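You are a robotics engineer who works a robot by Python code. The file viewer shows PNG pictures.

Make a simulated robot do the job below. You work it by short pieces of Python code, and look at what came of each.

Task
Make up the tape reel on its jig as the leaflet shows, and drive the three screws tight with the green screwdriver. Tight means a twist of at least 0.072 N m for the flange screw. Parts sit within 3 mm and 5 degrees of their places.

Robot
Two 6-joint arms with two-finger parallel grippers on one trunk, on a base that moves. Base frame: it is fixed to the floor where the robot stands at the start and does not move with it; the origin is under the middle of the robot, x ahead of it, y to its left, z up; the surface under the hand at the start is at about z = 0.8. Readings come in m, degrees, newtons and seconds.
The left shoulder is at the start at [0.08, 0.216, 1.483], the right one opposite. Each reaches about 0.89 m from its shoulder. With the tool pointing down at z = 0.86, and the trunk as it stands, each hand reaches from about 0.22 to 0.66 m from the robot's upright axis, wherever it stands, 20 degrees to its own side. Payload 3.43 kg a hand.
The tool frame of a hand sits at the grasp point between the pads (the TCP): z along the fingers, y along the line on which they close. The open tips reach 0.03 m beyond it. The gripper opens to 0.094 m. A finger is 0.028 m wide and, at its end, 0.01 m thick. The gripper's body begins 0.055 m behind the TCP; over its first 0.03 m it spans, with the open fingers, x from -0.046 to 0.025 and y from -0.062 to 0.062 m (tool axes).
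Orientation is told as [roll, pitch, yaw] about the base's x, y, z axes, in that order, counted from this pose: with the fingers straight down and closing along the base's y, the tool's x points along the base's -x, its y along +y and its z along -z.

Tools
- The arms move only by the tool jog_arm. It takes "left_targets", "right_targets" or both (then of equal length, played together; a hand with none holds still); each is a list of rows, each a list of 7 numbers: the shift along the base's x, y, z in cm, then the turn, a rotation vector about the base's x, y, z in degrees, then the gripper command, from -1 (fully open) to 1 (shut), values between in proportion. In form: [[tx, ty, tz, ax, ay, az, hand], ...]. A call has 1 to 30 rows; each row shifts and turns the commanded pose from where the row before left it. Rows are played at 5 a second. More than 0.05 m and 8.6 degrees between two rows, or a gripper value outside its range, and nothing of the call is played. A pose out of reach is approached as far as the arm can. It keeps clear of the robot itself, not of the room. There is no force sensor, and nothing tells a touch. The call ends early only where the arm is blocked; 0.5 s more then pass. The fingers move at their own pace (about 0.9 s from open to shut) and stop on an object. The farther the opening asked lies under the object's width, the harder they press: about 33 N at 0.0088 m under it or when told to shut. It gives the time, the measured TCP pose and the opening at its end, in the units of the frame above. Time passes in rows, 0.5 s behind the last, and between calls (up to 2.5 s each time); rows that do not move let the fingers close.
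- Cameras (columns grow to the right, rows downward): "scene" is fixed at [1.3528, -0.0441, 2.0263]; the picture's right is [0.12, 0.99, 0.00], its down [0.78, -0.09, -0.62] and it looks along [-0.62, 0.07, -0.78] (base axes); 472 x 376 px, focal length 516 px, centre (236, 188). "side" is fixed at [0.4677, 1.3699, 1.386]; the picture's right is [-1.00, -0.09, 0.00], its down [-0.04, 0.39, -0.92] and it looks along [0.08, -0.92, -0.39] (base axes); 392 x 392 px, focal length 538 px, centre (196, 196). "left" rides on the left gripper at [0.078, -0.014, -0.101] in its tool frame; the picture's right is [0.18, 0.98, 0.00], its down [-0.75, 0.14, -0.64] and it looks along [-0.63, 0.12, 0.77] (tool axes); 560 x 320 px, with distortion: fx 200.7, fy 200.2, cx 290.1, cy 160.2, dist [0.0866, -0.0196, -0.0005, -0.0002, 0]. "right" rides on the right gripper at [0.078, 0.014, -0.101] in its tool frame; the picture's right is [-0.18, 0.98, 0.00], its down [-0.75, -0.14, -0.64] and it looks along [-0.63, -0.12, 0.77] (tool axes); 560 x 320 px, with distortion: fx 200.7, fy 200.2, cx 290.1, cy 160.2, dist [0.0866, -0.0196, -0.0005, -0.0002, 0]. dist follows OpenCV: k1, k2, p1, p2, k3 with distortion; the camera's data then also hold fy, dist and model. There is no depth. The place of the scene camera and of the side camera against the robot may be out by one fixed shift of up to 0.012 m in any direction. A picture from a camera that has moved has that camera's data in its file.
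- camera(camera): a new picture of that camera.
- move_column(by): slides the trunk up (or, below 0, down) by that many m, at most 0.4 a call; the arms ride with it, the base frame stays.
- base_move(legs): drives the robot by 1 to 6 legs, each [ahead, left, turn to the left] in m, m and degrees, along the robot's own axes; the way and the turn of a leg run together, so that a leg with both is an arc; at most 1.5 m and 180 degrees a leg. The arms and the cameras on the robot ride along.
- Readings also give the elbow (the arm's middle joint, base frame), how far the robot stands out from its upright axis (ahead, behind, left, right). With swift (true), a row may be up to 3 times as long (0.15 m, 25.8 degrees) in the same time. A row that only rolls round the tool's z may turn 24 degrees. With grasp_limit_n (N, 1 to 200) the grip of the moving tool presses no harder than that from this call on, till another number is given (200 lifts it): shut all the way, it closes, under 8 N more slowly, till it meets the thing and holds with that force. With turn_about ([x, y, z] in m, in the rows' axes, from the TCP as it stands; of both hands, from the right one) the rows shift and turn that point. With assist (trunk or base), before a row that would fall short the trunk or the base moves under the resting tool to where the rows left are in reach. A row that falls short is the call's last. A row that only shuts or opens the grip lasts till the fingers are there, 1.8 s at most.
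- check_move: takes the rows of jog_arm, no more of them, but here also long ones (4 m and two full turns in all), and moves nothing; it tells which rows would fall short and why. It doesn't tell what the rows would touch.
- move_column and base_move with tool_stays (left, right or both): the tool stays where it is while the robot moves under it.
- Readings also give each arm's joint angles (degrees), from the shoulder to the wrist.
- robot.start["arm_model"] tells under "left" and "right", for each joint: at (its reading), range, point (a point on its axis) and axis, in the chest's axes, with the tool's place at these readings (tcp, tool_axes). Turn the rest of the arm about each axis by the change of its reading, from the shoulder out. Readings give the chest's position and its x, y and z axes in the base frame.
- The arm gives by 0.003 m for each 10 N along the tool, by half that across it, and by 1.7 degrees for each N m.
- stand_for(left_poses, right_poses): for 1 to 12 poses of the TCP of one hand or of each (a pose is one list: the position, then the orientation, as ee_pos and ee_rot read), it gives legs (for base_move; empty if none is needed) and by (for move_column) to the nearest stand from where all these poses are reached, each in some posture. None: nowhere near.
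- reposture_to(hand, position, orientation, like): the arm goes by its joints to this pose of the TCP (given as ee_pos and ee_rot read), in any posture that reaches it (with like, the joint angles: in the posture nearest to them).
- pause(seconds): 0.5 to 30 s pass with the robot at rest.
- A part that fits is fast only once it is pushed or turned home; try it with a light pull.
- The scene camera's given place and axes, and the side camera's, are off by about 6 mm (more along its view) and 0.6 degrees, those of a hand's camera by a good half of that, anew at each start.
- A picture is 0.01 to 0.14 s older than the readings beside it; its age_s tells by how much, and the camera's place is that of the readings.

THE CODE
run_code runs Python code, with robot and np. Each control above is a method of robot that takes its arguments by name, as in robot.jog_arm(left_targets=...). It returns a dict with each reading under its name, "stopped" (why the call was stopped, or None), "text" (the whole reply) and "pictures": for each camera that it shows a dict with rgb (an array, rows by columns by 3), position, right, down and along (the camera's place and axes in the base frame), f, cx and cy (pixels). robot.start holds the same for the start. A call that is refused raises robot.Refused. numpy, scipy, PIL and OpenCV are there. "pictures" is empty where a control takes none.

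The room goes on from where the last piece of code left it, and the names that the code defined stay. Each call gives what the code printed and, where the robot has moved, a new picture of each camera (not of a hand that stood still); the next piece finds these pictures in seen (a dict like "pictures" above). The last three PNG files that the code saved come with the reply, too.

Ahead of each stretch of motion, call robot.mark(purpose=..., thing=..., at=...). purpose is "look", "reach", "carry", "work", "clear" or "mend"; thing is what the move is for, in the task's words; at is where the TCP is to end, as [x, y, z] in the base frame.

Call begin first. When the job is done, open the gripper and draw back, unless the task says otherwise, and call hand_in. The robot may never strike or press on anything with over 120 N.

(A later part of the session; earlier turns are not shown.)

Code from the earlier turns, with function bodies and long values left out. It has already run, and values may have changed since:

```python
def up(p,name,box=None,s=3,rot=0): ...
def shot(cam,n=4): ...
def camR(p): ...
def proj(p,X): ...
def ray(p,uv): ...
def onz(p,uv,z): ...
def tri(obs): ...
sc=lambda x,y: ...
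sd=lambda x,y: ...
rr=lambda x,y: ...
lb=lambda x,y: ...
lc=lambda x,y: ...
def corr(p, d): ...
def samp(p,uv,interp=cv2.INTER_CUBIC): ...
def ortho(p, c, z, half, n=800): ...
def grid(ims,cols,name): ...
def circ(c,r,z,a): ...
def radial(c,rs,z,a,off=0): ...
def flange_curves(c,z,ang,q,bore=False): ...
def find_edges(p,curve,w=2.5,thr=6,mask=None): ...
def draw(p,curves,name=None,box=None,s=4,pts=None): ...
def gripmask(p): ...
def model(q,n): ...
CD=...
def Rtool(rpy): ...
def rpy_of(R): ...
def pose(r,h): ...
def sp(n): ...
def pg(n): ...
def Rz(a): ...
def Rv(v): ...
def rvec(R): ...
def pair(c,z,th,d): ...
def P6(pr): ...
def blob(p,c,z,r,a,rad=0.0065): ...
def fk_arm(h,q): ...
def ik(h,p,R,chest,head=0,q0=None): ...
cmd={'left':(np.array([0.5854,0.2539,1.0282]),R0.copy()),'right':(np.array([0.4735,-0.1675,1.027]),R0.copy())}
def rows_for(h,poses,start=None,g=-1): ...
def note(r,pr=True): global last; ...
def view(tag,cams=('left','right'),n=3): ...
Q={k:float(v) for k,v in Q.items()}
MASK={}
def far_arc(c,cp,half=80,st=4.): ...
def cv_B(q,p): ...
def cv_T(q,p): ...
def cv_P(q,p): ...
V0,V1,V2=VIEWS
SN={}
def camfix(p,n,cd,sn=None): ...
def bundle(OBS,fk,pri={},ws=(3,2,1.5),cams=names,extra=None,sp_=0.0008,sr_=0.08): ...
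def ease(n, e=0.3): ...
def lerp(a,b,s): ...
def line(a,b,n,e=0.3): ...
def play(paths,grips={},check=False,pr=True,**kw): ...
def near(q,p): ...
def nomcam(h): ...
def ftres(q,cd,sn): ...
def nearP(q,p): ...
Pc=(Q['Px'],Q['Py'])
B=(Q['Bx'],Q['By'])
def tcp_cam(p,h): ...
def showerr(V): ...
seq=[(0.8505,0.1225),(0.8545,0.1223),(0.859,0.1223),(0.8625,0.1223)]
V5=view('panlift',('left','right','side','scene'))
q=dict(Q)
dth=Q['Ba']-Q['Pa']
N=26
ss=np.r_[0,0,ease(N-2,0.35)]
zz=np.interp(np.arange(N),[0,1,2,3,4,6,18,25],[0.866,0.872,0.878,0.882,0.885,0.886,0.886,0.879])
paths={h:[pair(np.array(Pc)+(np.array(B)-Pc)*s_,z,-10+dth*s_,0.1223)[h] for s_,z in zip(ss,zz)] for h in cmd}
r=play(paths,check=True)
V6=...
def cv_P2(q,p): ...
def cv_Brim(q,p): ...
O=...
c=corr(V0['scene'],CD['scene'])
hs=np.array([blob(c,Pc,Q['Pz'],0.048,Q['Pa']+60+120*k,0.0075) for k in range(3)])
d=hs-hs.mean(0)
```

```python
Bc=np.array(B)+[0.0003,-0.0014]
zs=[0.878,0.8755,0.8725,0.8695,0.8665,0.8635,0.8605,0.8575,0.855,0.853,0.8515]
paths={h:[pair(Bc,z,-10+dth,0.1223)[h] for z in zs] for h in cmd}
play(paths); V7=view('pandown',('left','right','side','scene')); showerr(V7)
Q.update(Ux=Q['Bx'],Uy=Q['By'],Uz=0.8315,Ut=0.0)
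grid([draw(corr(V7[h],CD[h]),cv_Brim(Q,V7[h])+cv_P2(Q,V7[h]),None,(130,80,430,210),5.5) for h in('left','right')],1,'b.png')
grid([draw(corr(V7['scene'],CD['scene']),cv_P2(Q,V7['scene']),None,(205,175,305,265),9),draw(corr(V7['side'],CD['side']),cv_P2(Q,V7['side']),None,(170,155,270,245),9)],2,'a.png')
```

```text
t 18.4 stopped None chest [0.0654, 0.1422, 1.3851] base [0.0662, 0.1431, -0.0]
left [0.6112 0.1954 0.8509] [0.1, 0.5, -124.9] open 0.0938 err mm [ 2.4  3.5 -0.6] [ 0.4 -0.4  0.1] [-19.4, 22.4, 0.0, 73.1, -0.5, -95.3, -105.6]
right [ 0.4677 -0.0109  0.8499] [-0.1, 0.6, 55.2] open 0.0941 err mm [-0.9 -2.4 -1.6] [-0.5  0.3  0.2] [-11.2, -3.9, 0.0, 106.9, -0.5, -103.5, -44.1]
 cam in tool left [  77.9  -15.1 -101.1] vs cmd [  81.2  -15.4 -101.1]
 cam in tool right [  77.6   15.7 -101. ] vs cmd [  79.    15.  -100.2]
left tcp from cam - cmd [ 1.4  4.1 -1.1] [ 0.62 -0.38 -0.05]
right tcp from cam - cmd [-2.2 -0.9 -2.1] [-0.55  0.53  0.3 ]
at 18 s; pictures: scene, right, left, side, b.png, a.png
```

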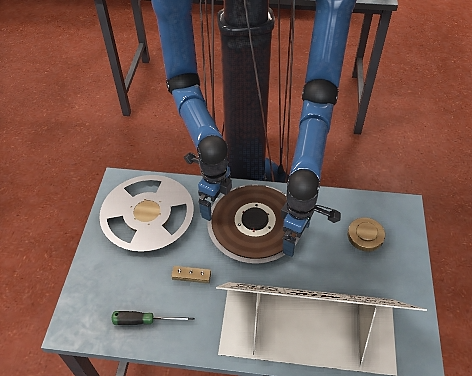

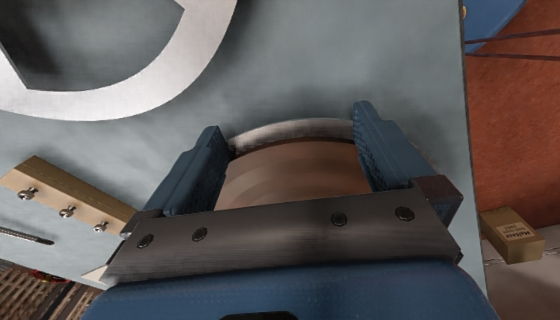

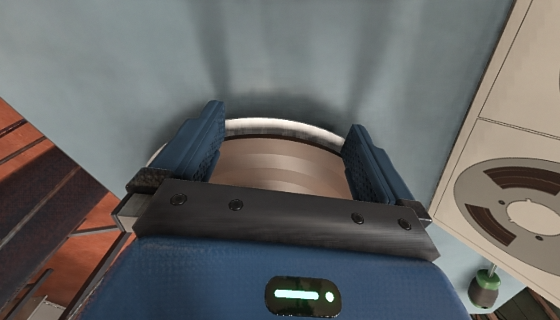

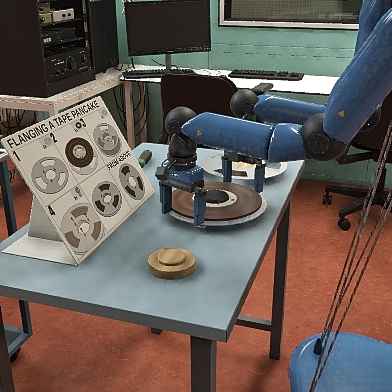

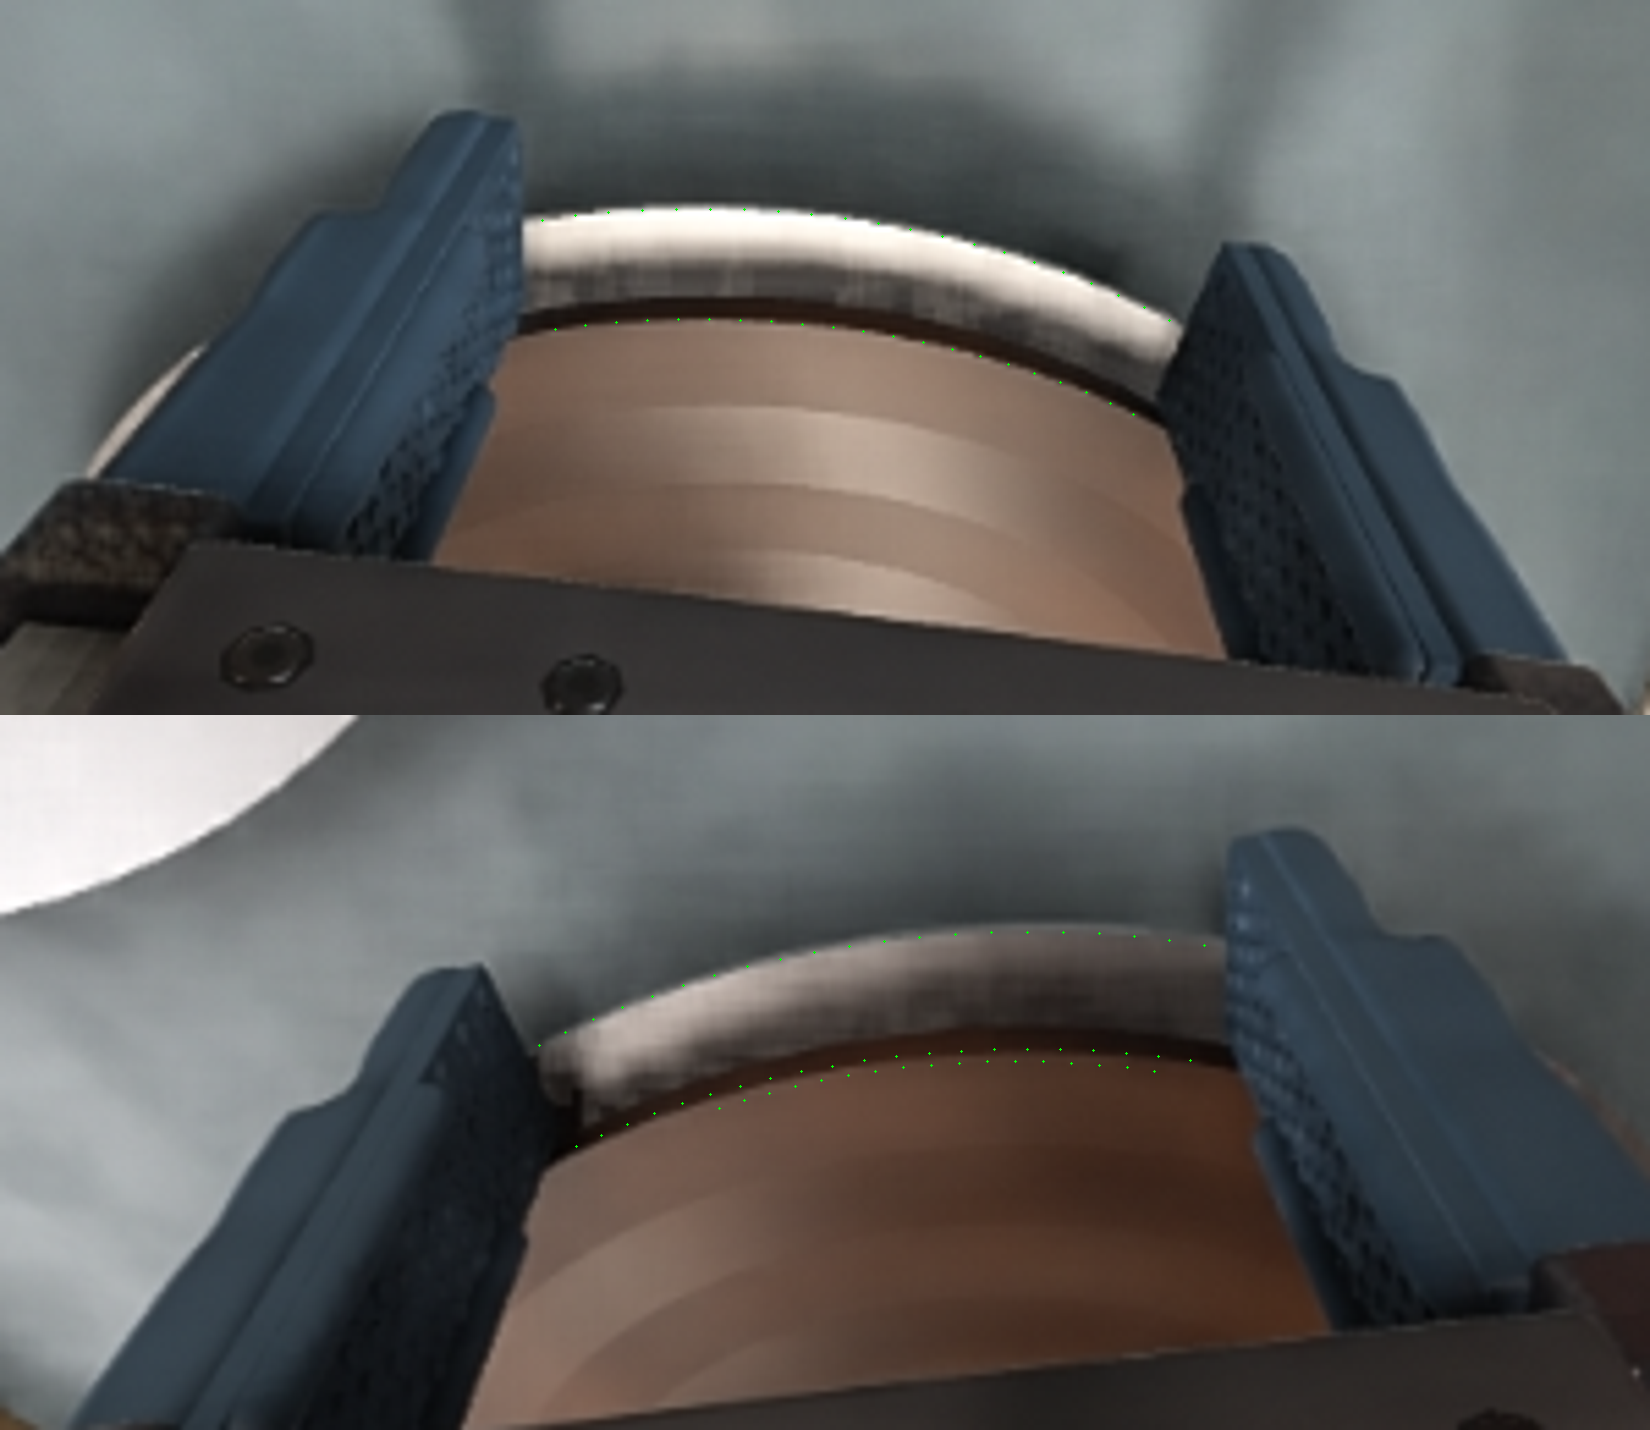

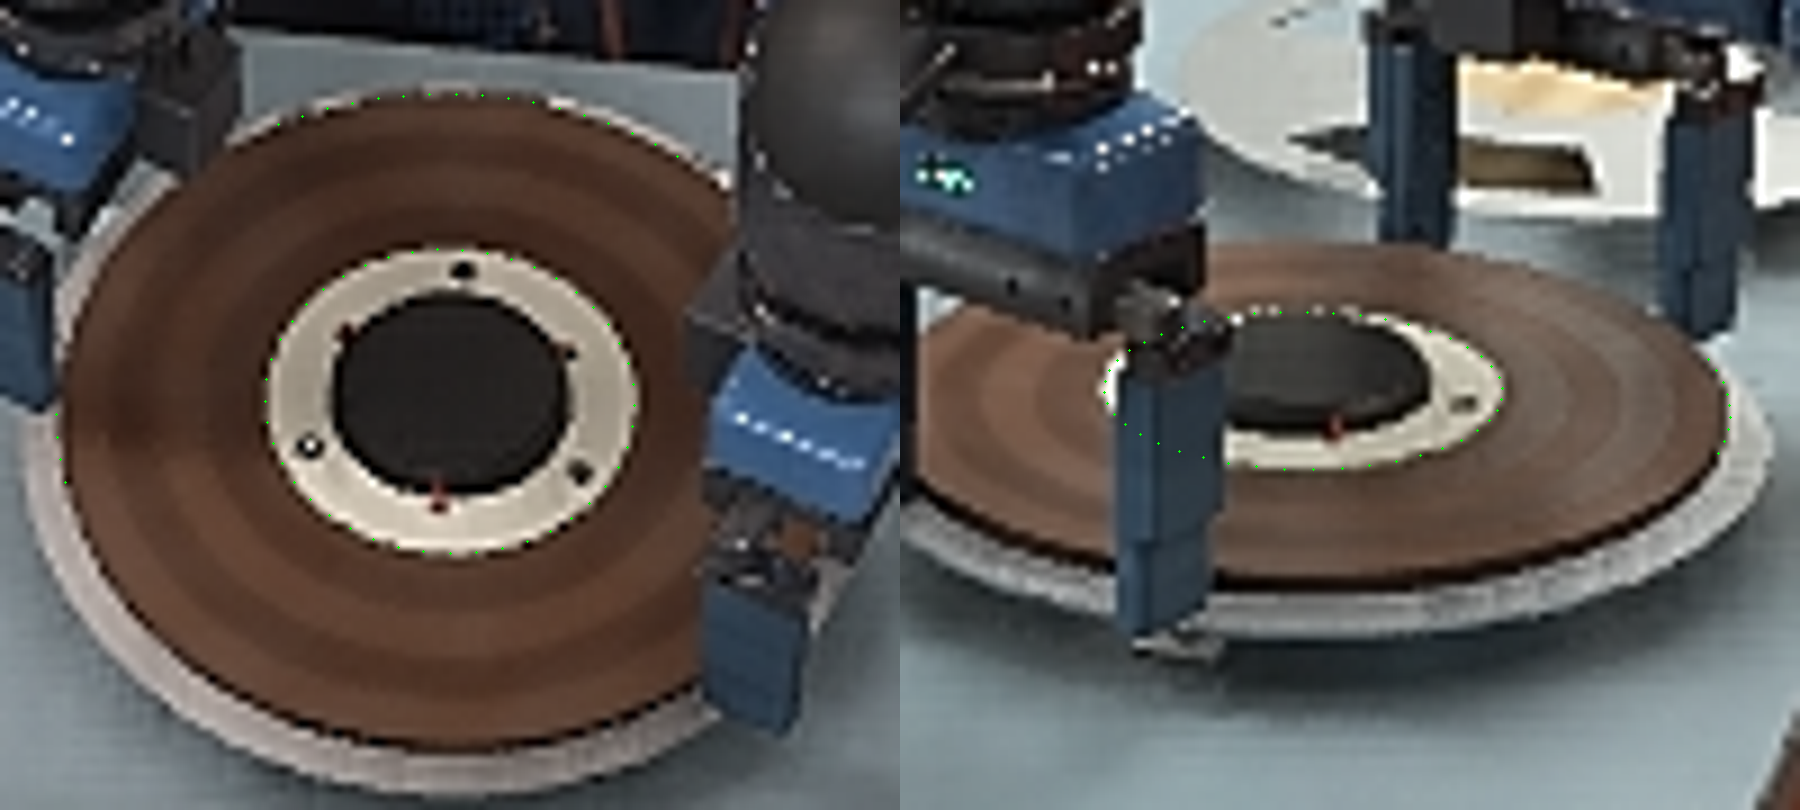

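```python
th0=-10+dth
seq=[(0.8515,0.1245),(0.852,0.1275),(0.855,0.131),(0.863,0.134),(0.874,0.136),(0.882,0.137)]
paths={h:[pair(Bc,z,th0,d)[h] for z,d in seq] for h in cmd}
Tc=np.array([Q['Tx'],Q['Ty']]); thT=-30
ss=ease(14,0.3); zz=np.interp(ss,[0,0.1,0.75,1],[0.882,0.888,0.886,0.866])
paths2={h:[pair(Bc+(Tc-Bc)*s_,z,th0+(thT-th0)*s_,0.137+0.009*s_)[h] for s_,z in zip(ss,zz)] for h in cmd}
r=play({h:paths[h]+paths2[h]+[pair(Tc,0.845,thT,0.1353)[h],pair(Tc,0.885,thT,0.1353)[h],pair(B,0.885,thT+40,0.1353)[h],pair(B,0.856,thT+40,0.1353)[h]] for h in cmd},check=True)
if 'every row is in reach' in r['text']:
    robot.mark(purpose='clear',thing='tape pancake',at=[float(v) for v in paths['left'][-1][0]])
    play(paths); V8=view('panfree',('side','scene'))
    robot.mark(purpose='reach',thing='top flange',at=[float(v) for v in pair(Tc,0.845,thT,0.1353)['left'][0]])
    play(paths2); V9=view('preflange',('left','right','side','scene')); showerr(V9)
    Q['Uz']=0.8309
    grid([draw(corr(V9[h],CD[h]),cv_T(Q,V9[h])+cv_P2(Q,V9['scene']),None,(130,0,430,210),3) for h in('left','right')],2,'b.png')
    grid([draw(corr(V9['scene'],CD['scene']),cv_P2(Q,V7['scene']),None,(205,175,305,265),9),draw(corr(V9['side'],CD['side']),cv_P2(Q,V7['side']),None,(170,155,270,245),9)],2,'a.png')
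```

```text
every row is in reach {'left_targets': (np.float64(31.72), np.float64(40.0)), 'right_targets': (np.float64(32.87), np.float64(40.0))}
t 20.0 stopped None chest [0.0656, 0.1422, 1.385] base [0.0661, 0.1431, -0.0]
left [0.6174 0.2059 0.8834] [0.0, 0.0, -124.9] open 0.0938 err mm [0.2 1.9 1.4] [0.  0.  0.1] [-17.9, 23.3, 0.0, 77.3, 0.0, -100.6, -107.0]
right [ 0.462  -0.0201  0.8817] [0.0, -0.1, 55.4] open 0.0941 err mm [ 1.8  0.5 -0.3] [ 0.1 -0.1  0.4] [-9.5, -4.7, 0.0, 113.4, 0.0, -108.6, -45.8]
t 23.8 stopped None chest [0.0657, 0.142, 1.385] base [0.0662, 0.1431, -0.0]
left [ 0.5391 -0.0823  0.8676] [-0.3, 0.2, -120.2] open 0.0938 err mm [ 1.2 -1.2  1.6] [ 0.3  0.2 -0.2] [-48.2, 44.7, 0.0, 37.3, -0.1, -82.3, -72.0]
right [ 0.3951 -0.3355  0.8662] [0.0, -0.2, 59.9] open 0.0941 err mm [ 3.2 -1.5  0.2] [ 0.2 -0.1 -0.1] [46.6, 1.4, 0.0, 104.0, 0.2, -105.4, -106.5]
 cam in tool left [ 78.1 -15.  -99.5] vs cmd [  77.4  -12.6 -101.4]
 cam in tool right [ 77.6  14.8 -99.5] vs cmd [ 77.7  11.5 -99.4]
left tcp from cam - cmd [ 0.5 -0.8 -0.3] [ 0.39  0.03 -0.31]
right tcp from cam - cmd [ 2.8 -0.7 -1.7] [ 0.09 -0.01 -0.01]
at 24 s; pictures: scene, right, left, side, b.png, a.png
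```

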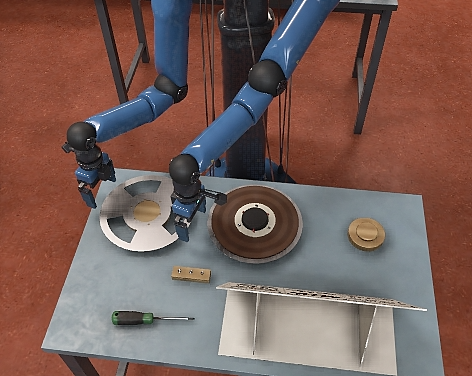

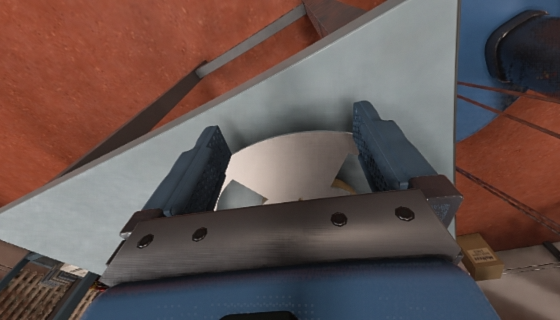

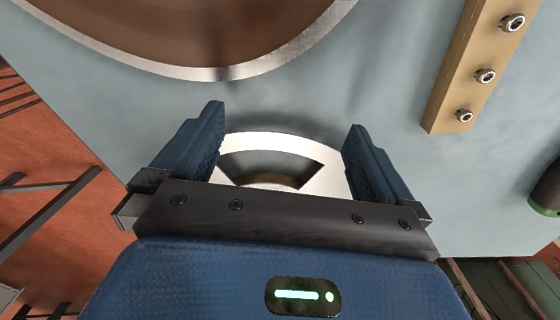

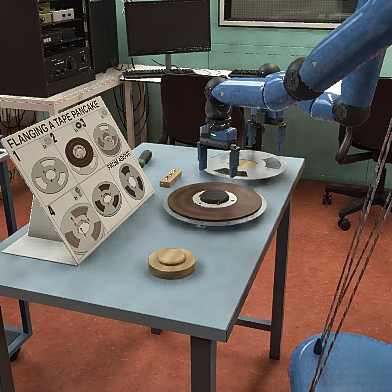

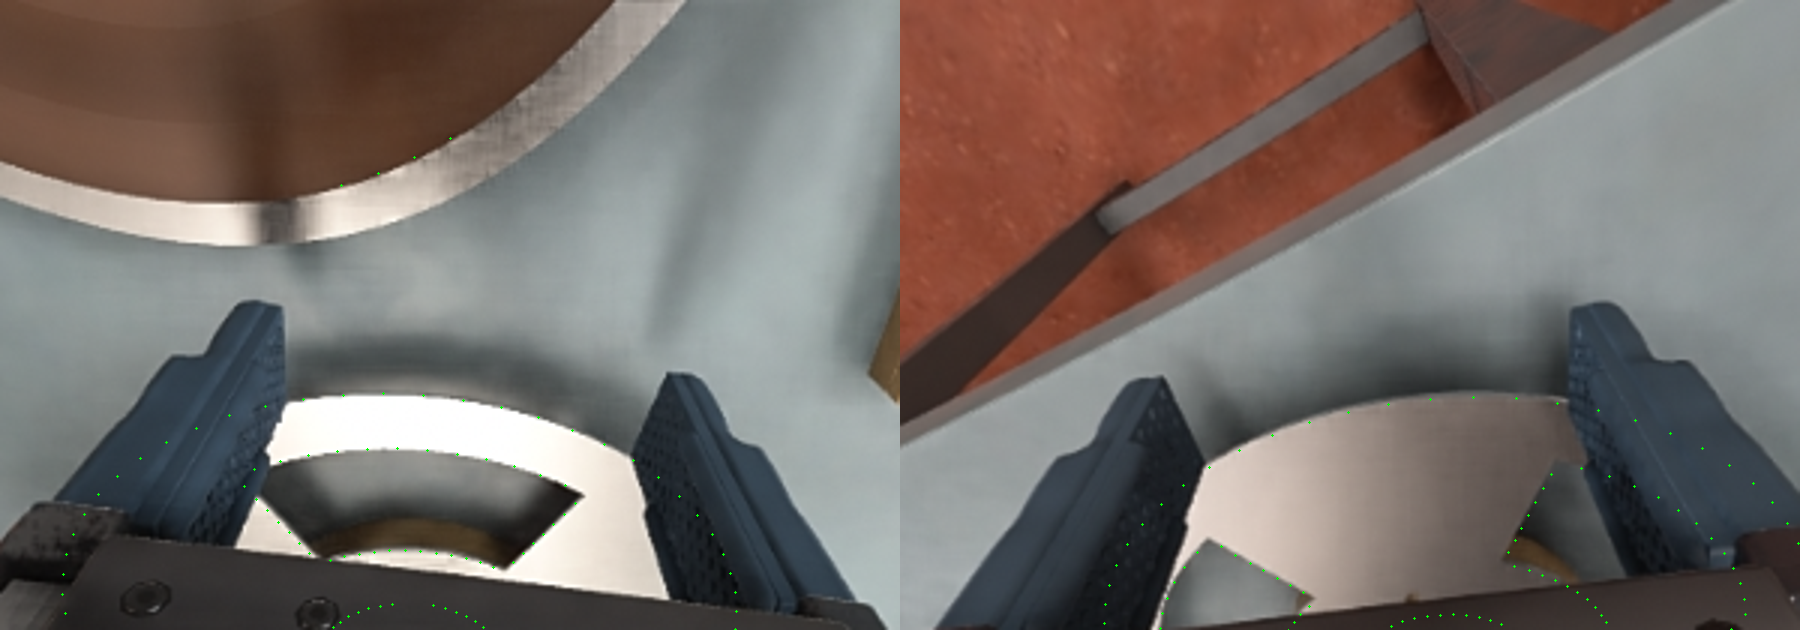

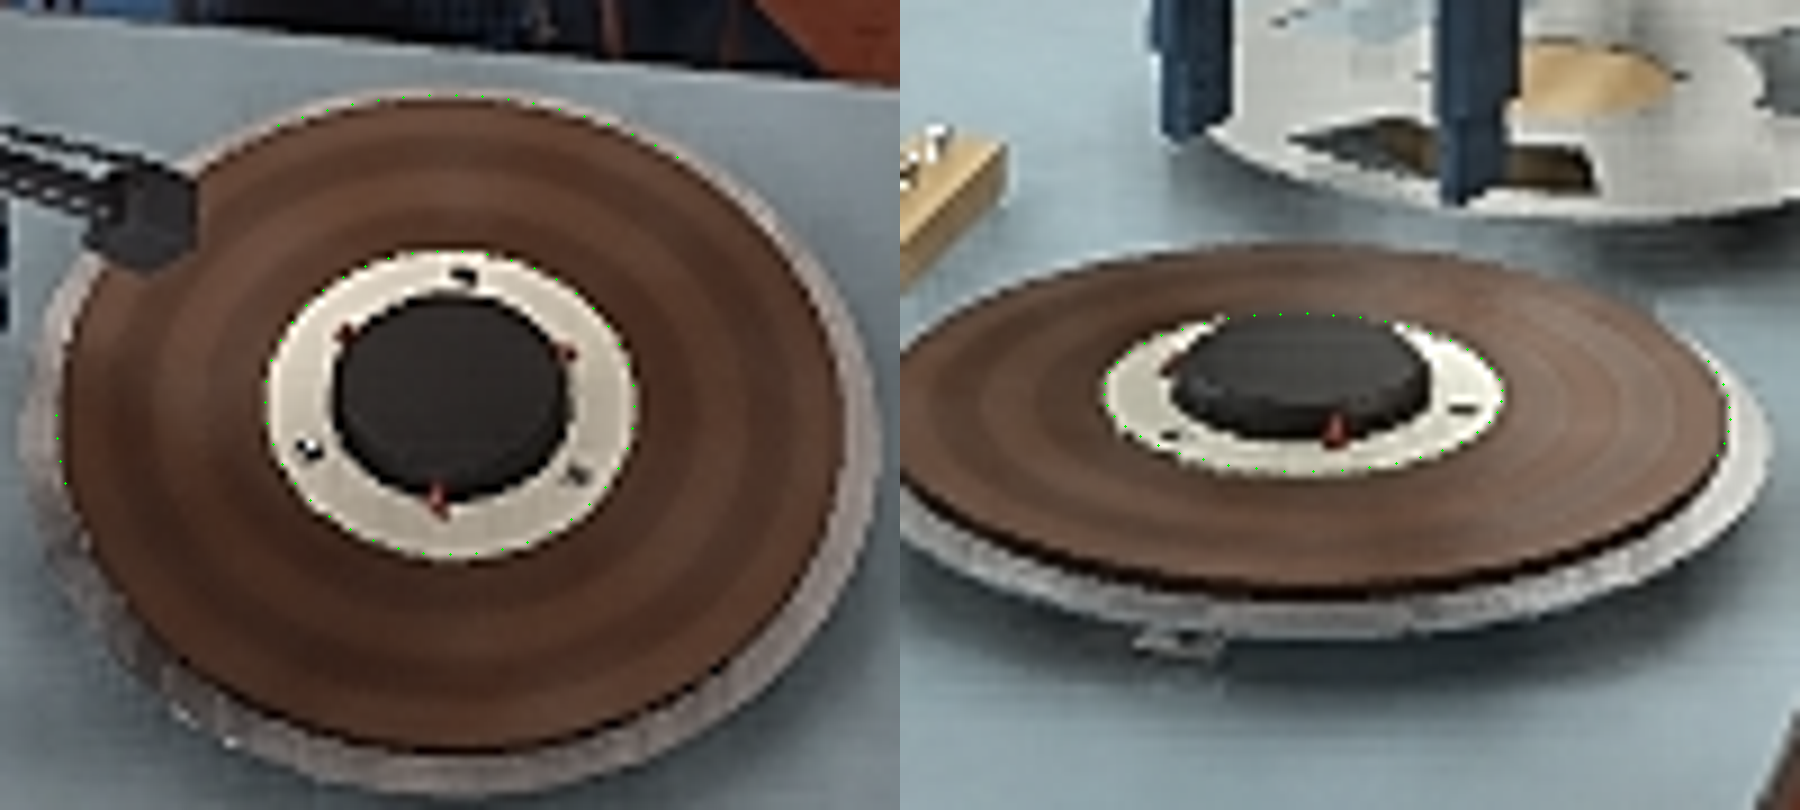

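```python
def cv_U(q,p):
    c=(q['Ux'],q['Uy']); return [circ(c,q['Rp'],q['Uz']-0.0024,np.arange(-140,-60,2.)),circ((q['Bx'],q['By']),q['Ro'],q['Bz'],np.arange(-140,-60,2.))]
O=[(V9['scene'],'scene',None,[cv_P2],None),(V9['side'],'side',None,[cv_P2],None),(V9['left'],'left',9,[cv_T,cv_U],MASK['left']),(V9['right'],'right',9,[cv_T],MASK['right'])]
bundle(O,['Ux','Uy','Uz','Ut'],{'Ut':(0,0.01)},ws=(2,1.5),cams=[])
print('offset mm',(Q['Ux']-Q['Bx'])*1000,(Q['Uy']-Q['By'])*1000,(Q['Uz']-Q['Bz'])*1000)
def tcp_fit(V,h,sid):
    p,R=tcp_cam(camfix(V[h],h,np.zeros(6),SN[(h,sid)]),h); return p,R
for h in cmd: print(h,((tcp_fit(V9,h,9)[0]-cmd[h][0])*1000).round(1))
up(V9['left'],'a.png',(415,0,545,140),10)
```

```text
n 256 med 0.127
{'Ux': (0.5387, 0.0002), 'Uy': (0.0933, 0.0001), 'Uz': (0.8301, 0.0004), 'Ut': (-0.002, 0.0069)}
('left', 9) [-0.1  0.9  0.9] [ 0.02  0.02 -0.  ]
('right', 9) [0.1 0.9 0.5] [ 0.04  0.   -0.  ]
offset mm 0.35563010008810014 0.21272935675824278 10.645291561624525
left [0.4 0.1 0.5]
right [ 2.9  0.3 -1.1]
at 24 s; pictures: a.png
```

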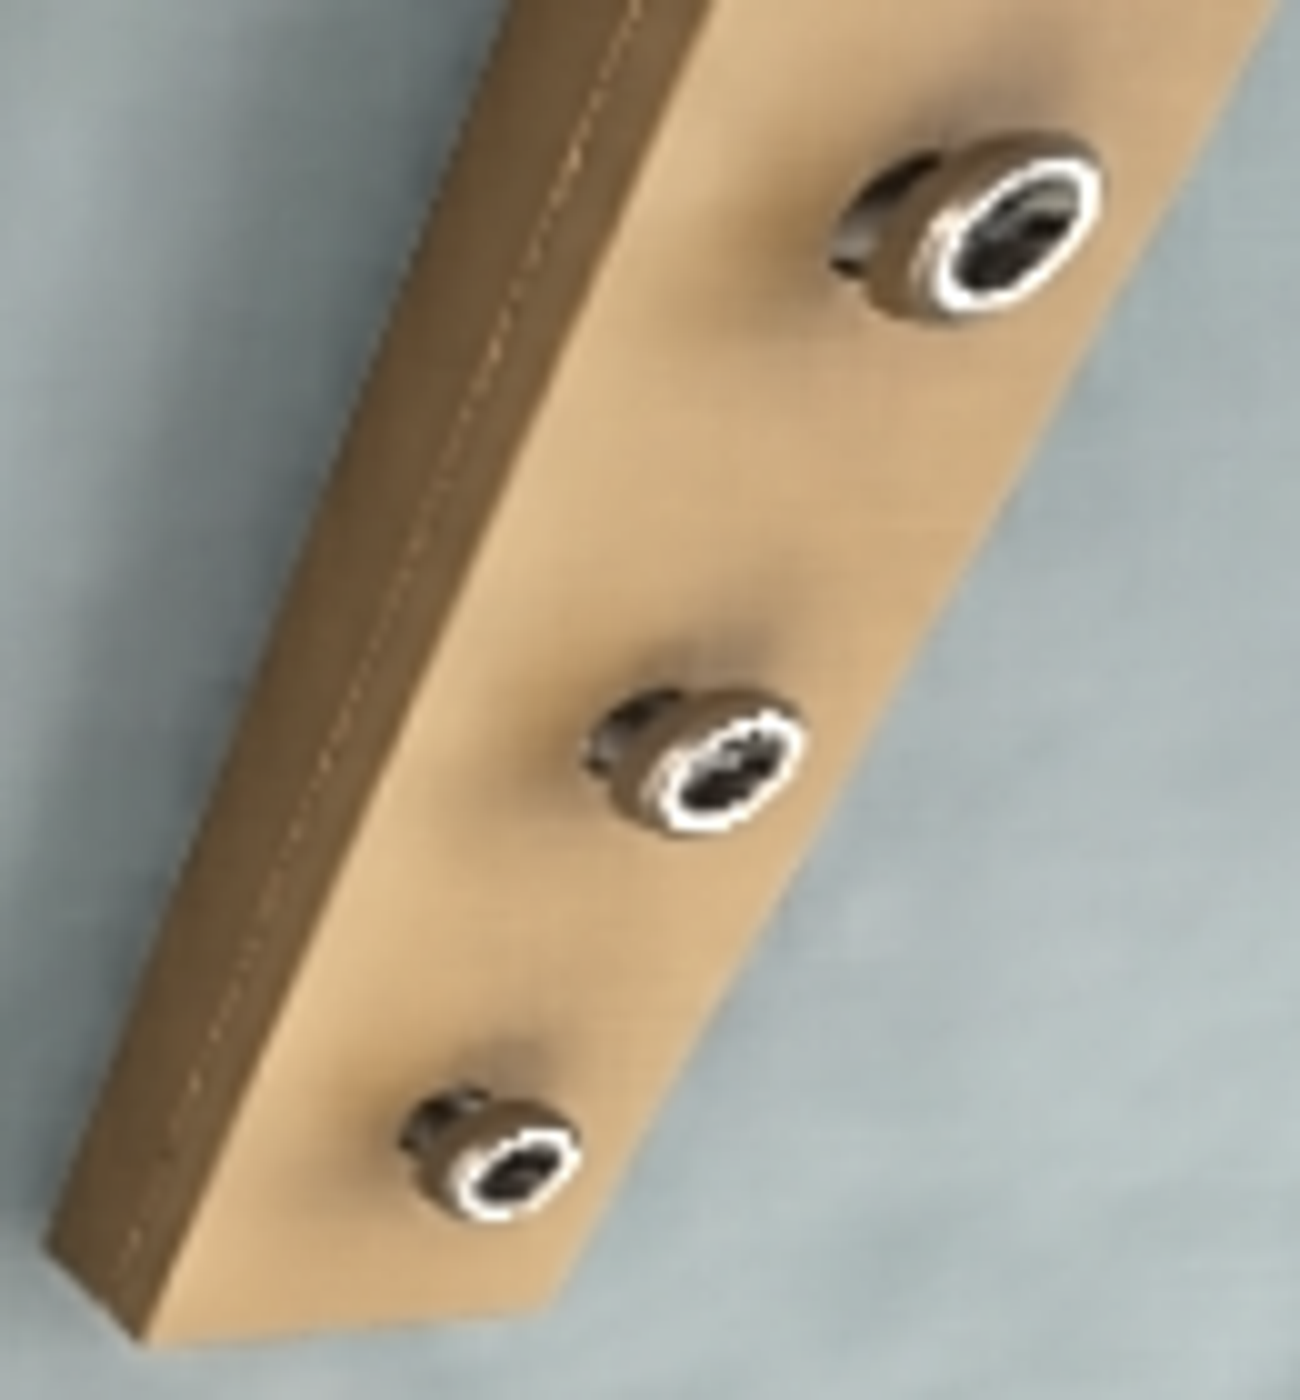

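```python
off={'left':np.array([-0.0006,0.0003,-0.0008]),'right':np.array([-0.0029,0.0003,0.0008])}
def pairo(c,z,th,d,w=1.0,o2=None):
    P=pair(c,z,th,d); return {h:(P[h][0]+off[h]*w+(0 if o2 is None else o2[h]*(1-w)),P[h][1]) for h in P}
seq=[(0.863,0.146),(0.857,0.1455),(0.851,0.1445),(0.8465,0.1425),(0.845,0.140),(0.845,0.138),(0.845,0.1363),(0.845,0.1352)]
play({h:[pairo(Tc,z,thT,d)[h] for z,d in seq] for h in cmd}); V10=view('flgrip'); showerr(V10)
robot.mark(purpose='carry',thing='top flange',at=[float(v) for v in pair(B,0.856,thT+40,0.1352)['left'][0]])
seq=[(0.847,0.135),(0.850,0.135),(0.853,0.135)]
play({h:[pairo(Tc,z,thT,d)[h] for z,d in seq] for h in cmd}); V11=view('fllift',('left','right','side','scene')); showerr(V11)
q=dict(Q); q['Tz']+=0.0075
grid([draw(corr(V[h],CD[h]),cv_T(qq,0),None,(180,90,400,210),4) for V,qq in((V10,Q),(V11,q)) for h in('left','right')],2,'b.png')
draw(corr(V11['side'],CD['side']),cv_T(q,0),'a.png',(190,130,300,190),12);
```

```text
t 25.7 stopped None chest [0.0655, 0.142, 1.385] base [0.0662, 0.1431, -0.0]
left [ 0.5325 -0.0869  0.8451] [-0.2, 0.3, -119.5] open 0.0938 err mm [0.6 3.3 0.9] [0.4 0.  0.5] [-49.0, 47.9, 0.0, 27.0, -0.2, -75.1, -70.5]
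right [ 0.3943 -0.327   0.8456] [-0.2, 0.2, 59.2] open 0.0941 err mm [-0.1 -2.7 -0.2] [-0.3 -0.1 -0.8] [45.3, -0.3, 0.0, 102.3, -0.2, -101.8, -104.6]
 cam in tool left [  77.7  -15.  -101.1] vs cmd [  80.2  -16.4 -102.5]
 cam in tool right [  76.9   14.8 -100.9] vs cmd [  78.7   15.  -100.9]
left tcp from cam - cmd [-0.1  3.3  0.6] [ 0.47 -0.14  0.41]
right tcp from cam - cmd [-0.2 -1.2 -0.7] [-0.33  0.08 -0.72]
t 26.7 stopped None chest [0.0658, 0.1419, 1.385] base [0.0661, 0.1432, -0.0]
left [ 0.5342 -0.0862  0.8511] [-0.2, 0.5, -119.7] open 0.0938 err mm [ 2.4  4.1 -1.1] [ 0.5 -0.1  0.3] [-49.0, 46.6, 0.0, 30.8, -0.4, -77.8, -70.7]
right [ 0.3945 -0.3247  0.854 ] [0.0, 0.3, 59.1] open 0.0941 err mm [-0.  -0.5  0.2] [-0.3  0.2 -0.9] [45.2, -0.3, 0.0, 103.9, -0.4, -103.4, -104.3]
 cam in tool left [  77.   -14.2 -101.9] vs cmd [  80.8  -14.3 -101.5]
 cam in tool right [  78.2   15.1 -101.5] vs cmd [  78.    16.1 -102.1]
left tcp from cam - cmd [ 1.7  3.2 -0.6] [ 0.64 -0.07  0.25]
right tcp from cam - cmd [-0.9 -0.3  0.2] [-0.4   0.27 -0.91]
at 27 s; pictures: scene, right, left, side, b.png, a.png
```

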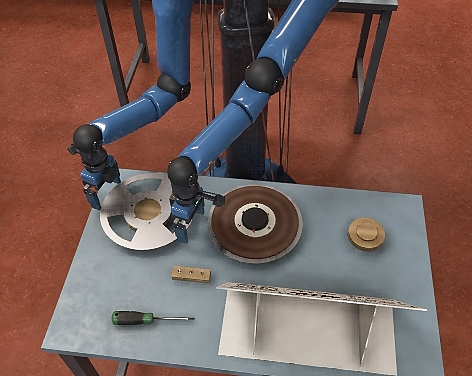

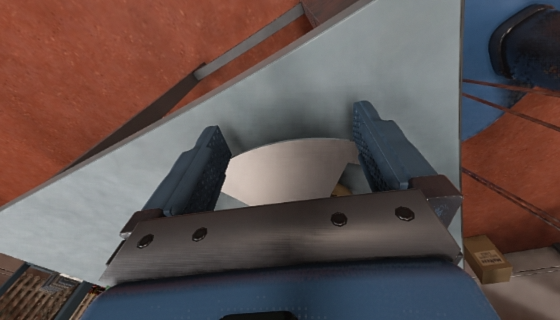

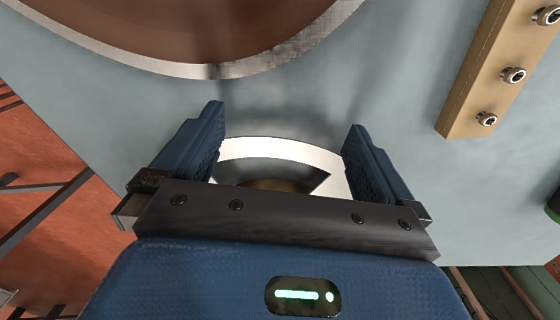

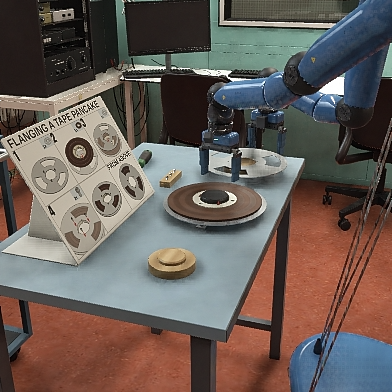

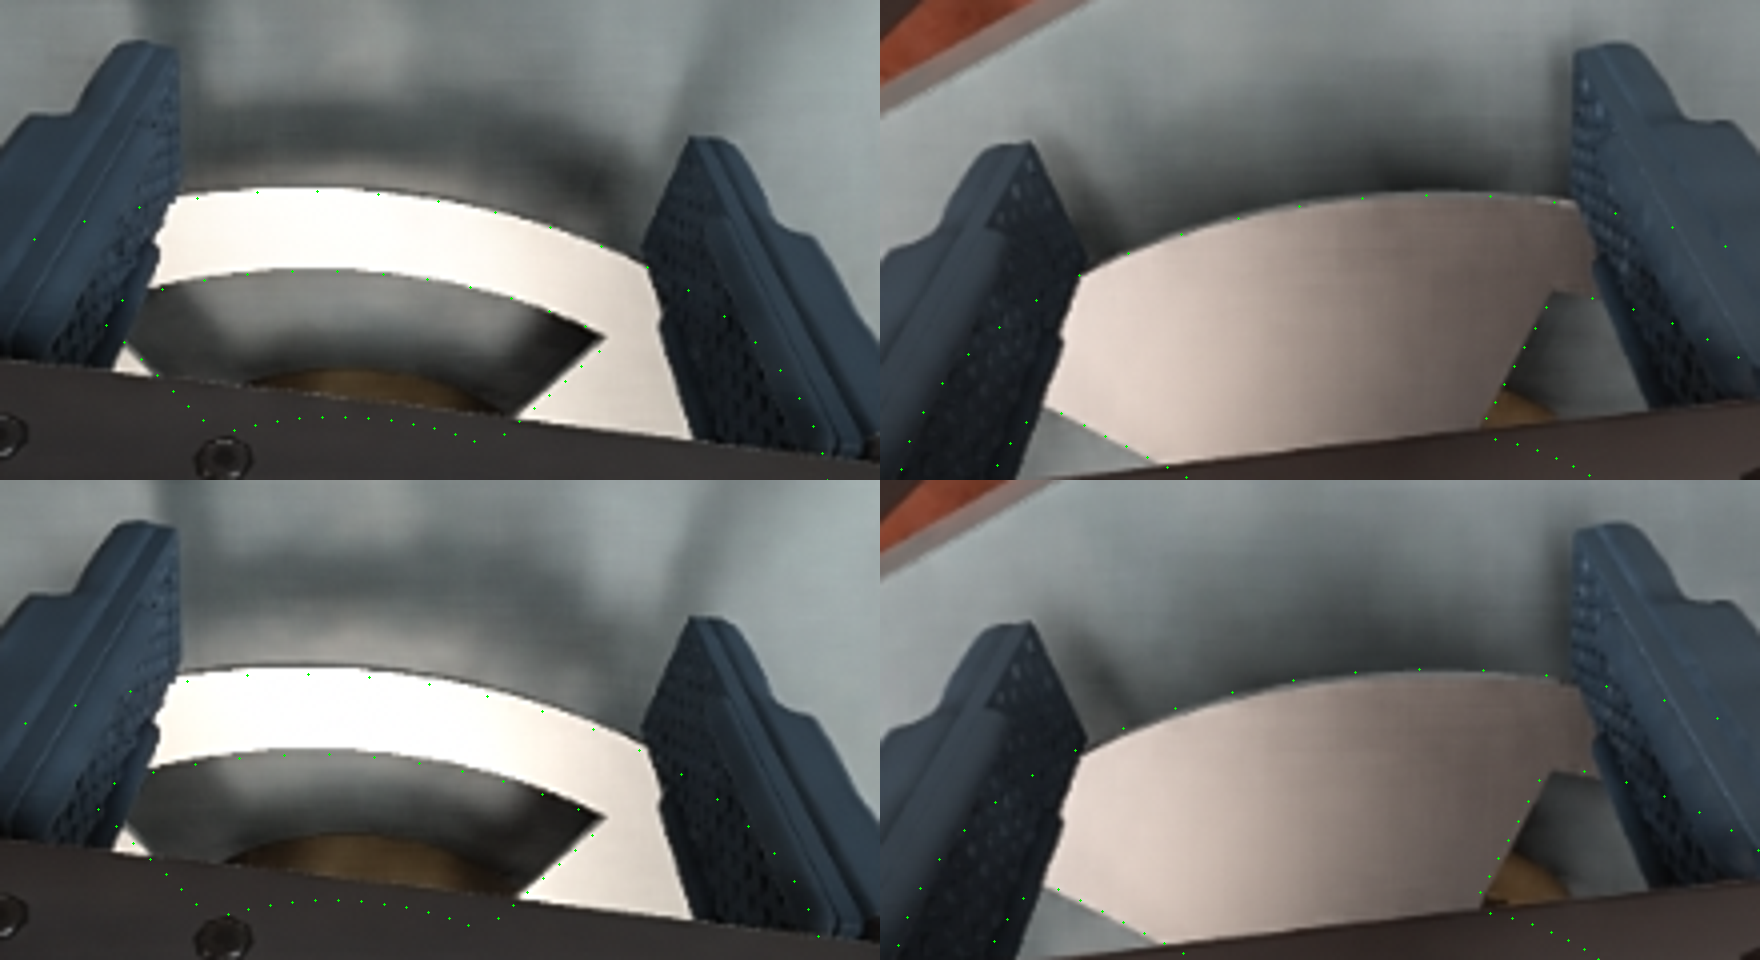

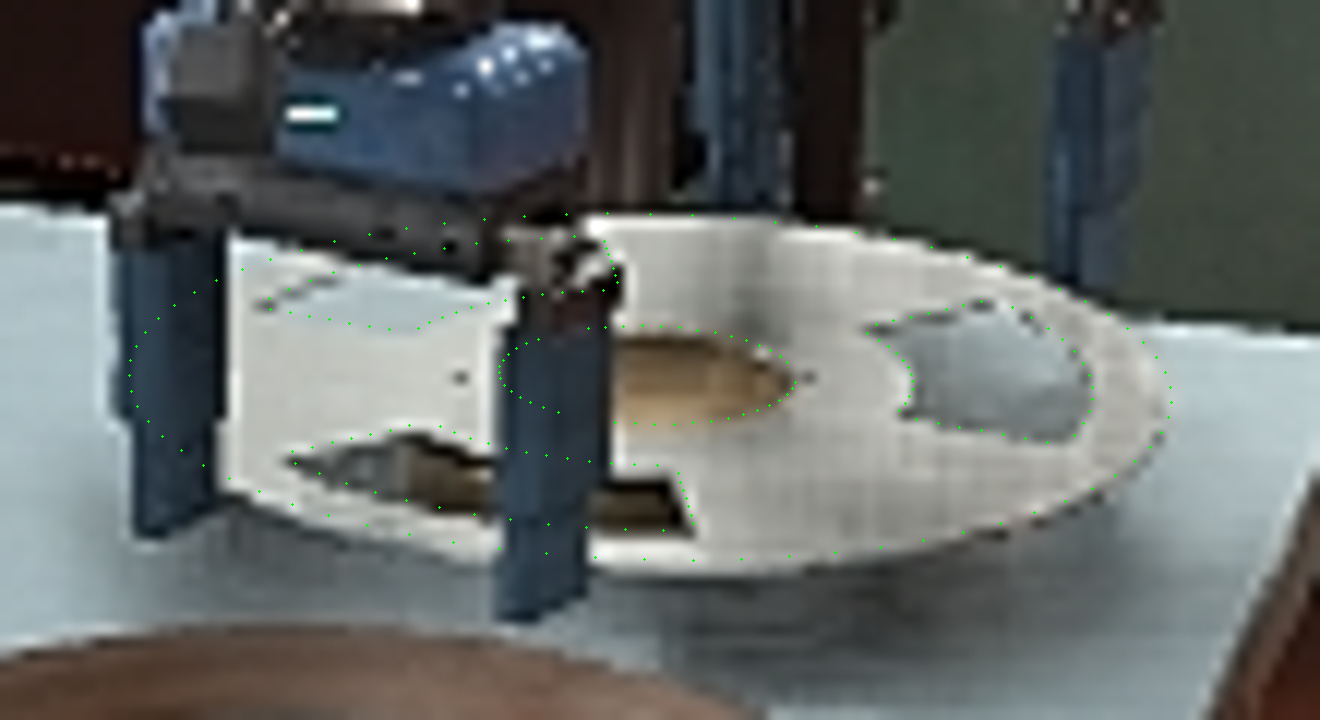

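```python
dT=Q['Ba']-Q['Ta']; o2={'left':np.array([-0.0006,-0.0012,-0.0008]),'right':np.array([-0.002,-0.0007,0.0005])}
N=24; ss=np.r_[0,0,ease(N-2,0.35)]
zz=np.interp(np.arange(N),[0,1,2,3,4,6,16,23],[0.857,0.864,0.872,0.879,0.883,0.885,0.885,0.872])
paths={h:[pairo(Tc+(np.array(B)-Tc)*s_,z,thT+dT*s_,0.135,1-s_,o2)[h] for s_,z in zip(ss,zz)] for h in cmd}
r=play(paths,check=True)
if 'every row is in reach' in r['text']:
    play(paths); V12=view('flover',('left','right','side','scene')); showerr(V12)
    Q.update(Fx=Q['Bx'],Fy=Q['By'],Fz=0.848,Fa=Q['Ba'])
    def cv_F(q,p): return flange_curves((q['Fx'],q['Fy']),q['Fz'],q['Fa'],q,True)
    grid([draw(corr(V12[h],CD[h]),cv_F(Q,0)+cv_B(Q,0)[:1],None,(130,80,430,210),5.5) for h in('left','right')],1,'b.png')
    grid([draw(corr(V12['scene'],CD['scene']),cv_F(Q,0),None,(205,170,305,260),9),draw(corr(V12['side'],CD['side']),cv_F(Q,0),None,(170,150,270,240),9)],2,'a.png')
```

```text
every row is in reach {'left_targets': (np.float64(2.29), np.float64(2.79)), 'right_targets': (np.float64(2.37), np.float64(2.79))}
t 32.0 stopped None chest [0.0657, 0.1422, 1.385] base [0.0662, 0.1431, -0.0]
left [0.5157 0.2266 0.8717] [0.1, 0.5, -79.7] open 0.0938 err mm [1.3 1.7 0.5] [ 0.5 -0.   0.3] [-19.7, 6.3, 0.0, 99.0, -0.5, -105.5, -60.2]
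right [ 0.5614 -0.0407  0.8717] [0.2, 0.2, 99.3] open 0.0941 err mm [ 1.7 -0.1 -0.8] [-0.2  0.2 -0.7] [-4.4, 10.2, 0.0, 94.2, -0.2, -104.6, -94.9]
 cam in tool left [  79.4  -15.9 -100.6] vs cmd [  79.9  -15.  -101.8]
 cam in tool right [ 77.9  15.5 -99.9] vs cmd [ 77.8  14.4 -99.4]
left tcp from cam - cmd [-0.6  2.7 -0.1] [ 0.6  -0.05  0.26]
right tcp from cam - cmd [ 0.1 -0.3 -2.3] [-0.39  0.22 -0.51]
at 32 s; pictures: scene, right, left, side, b.png, a.png
```

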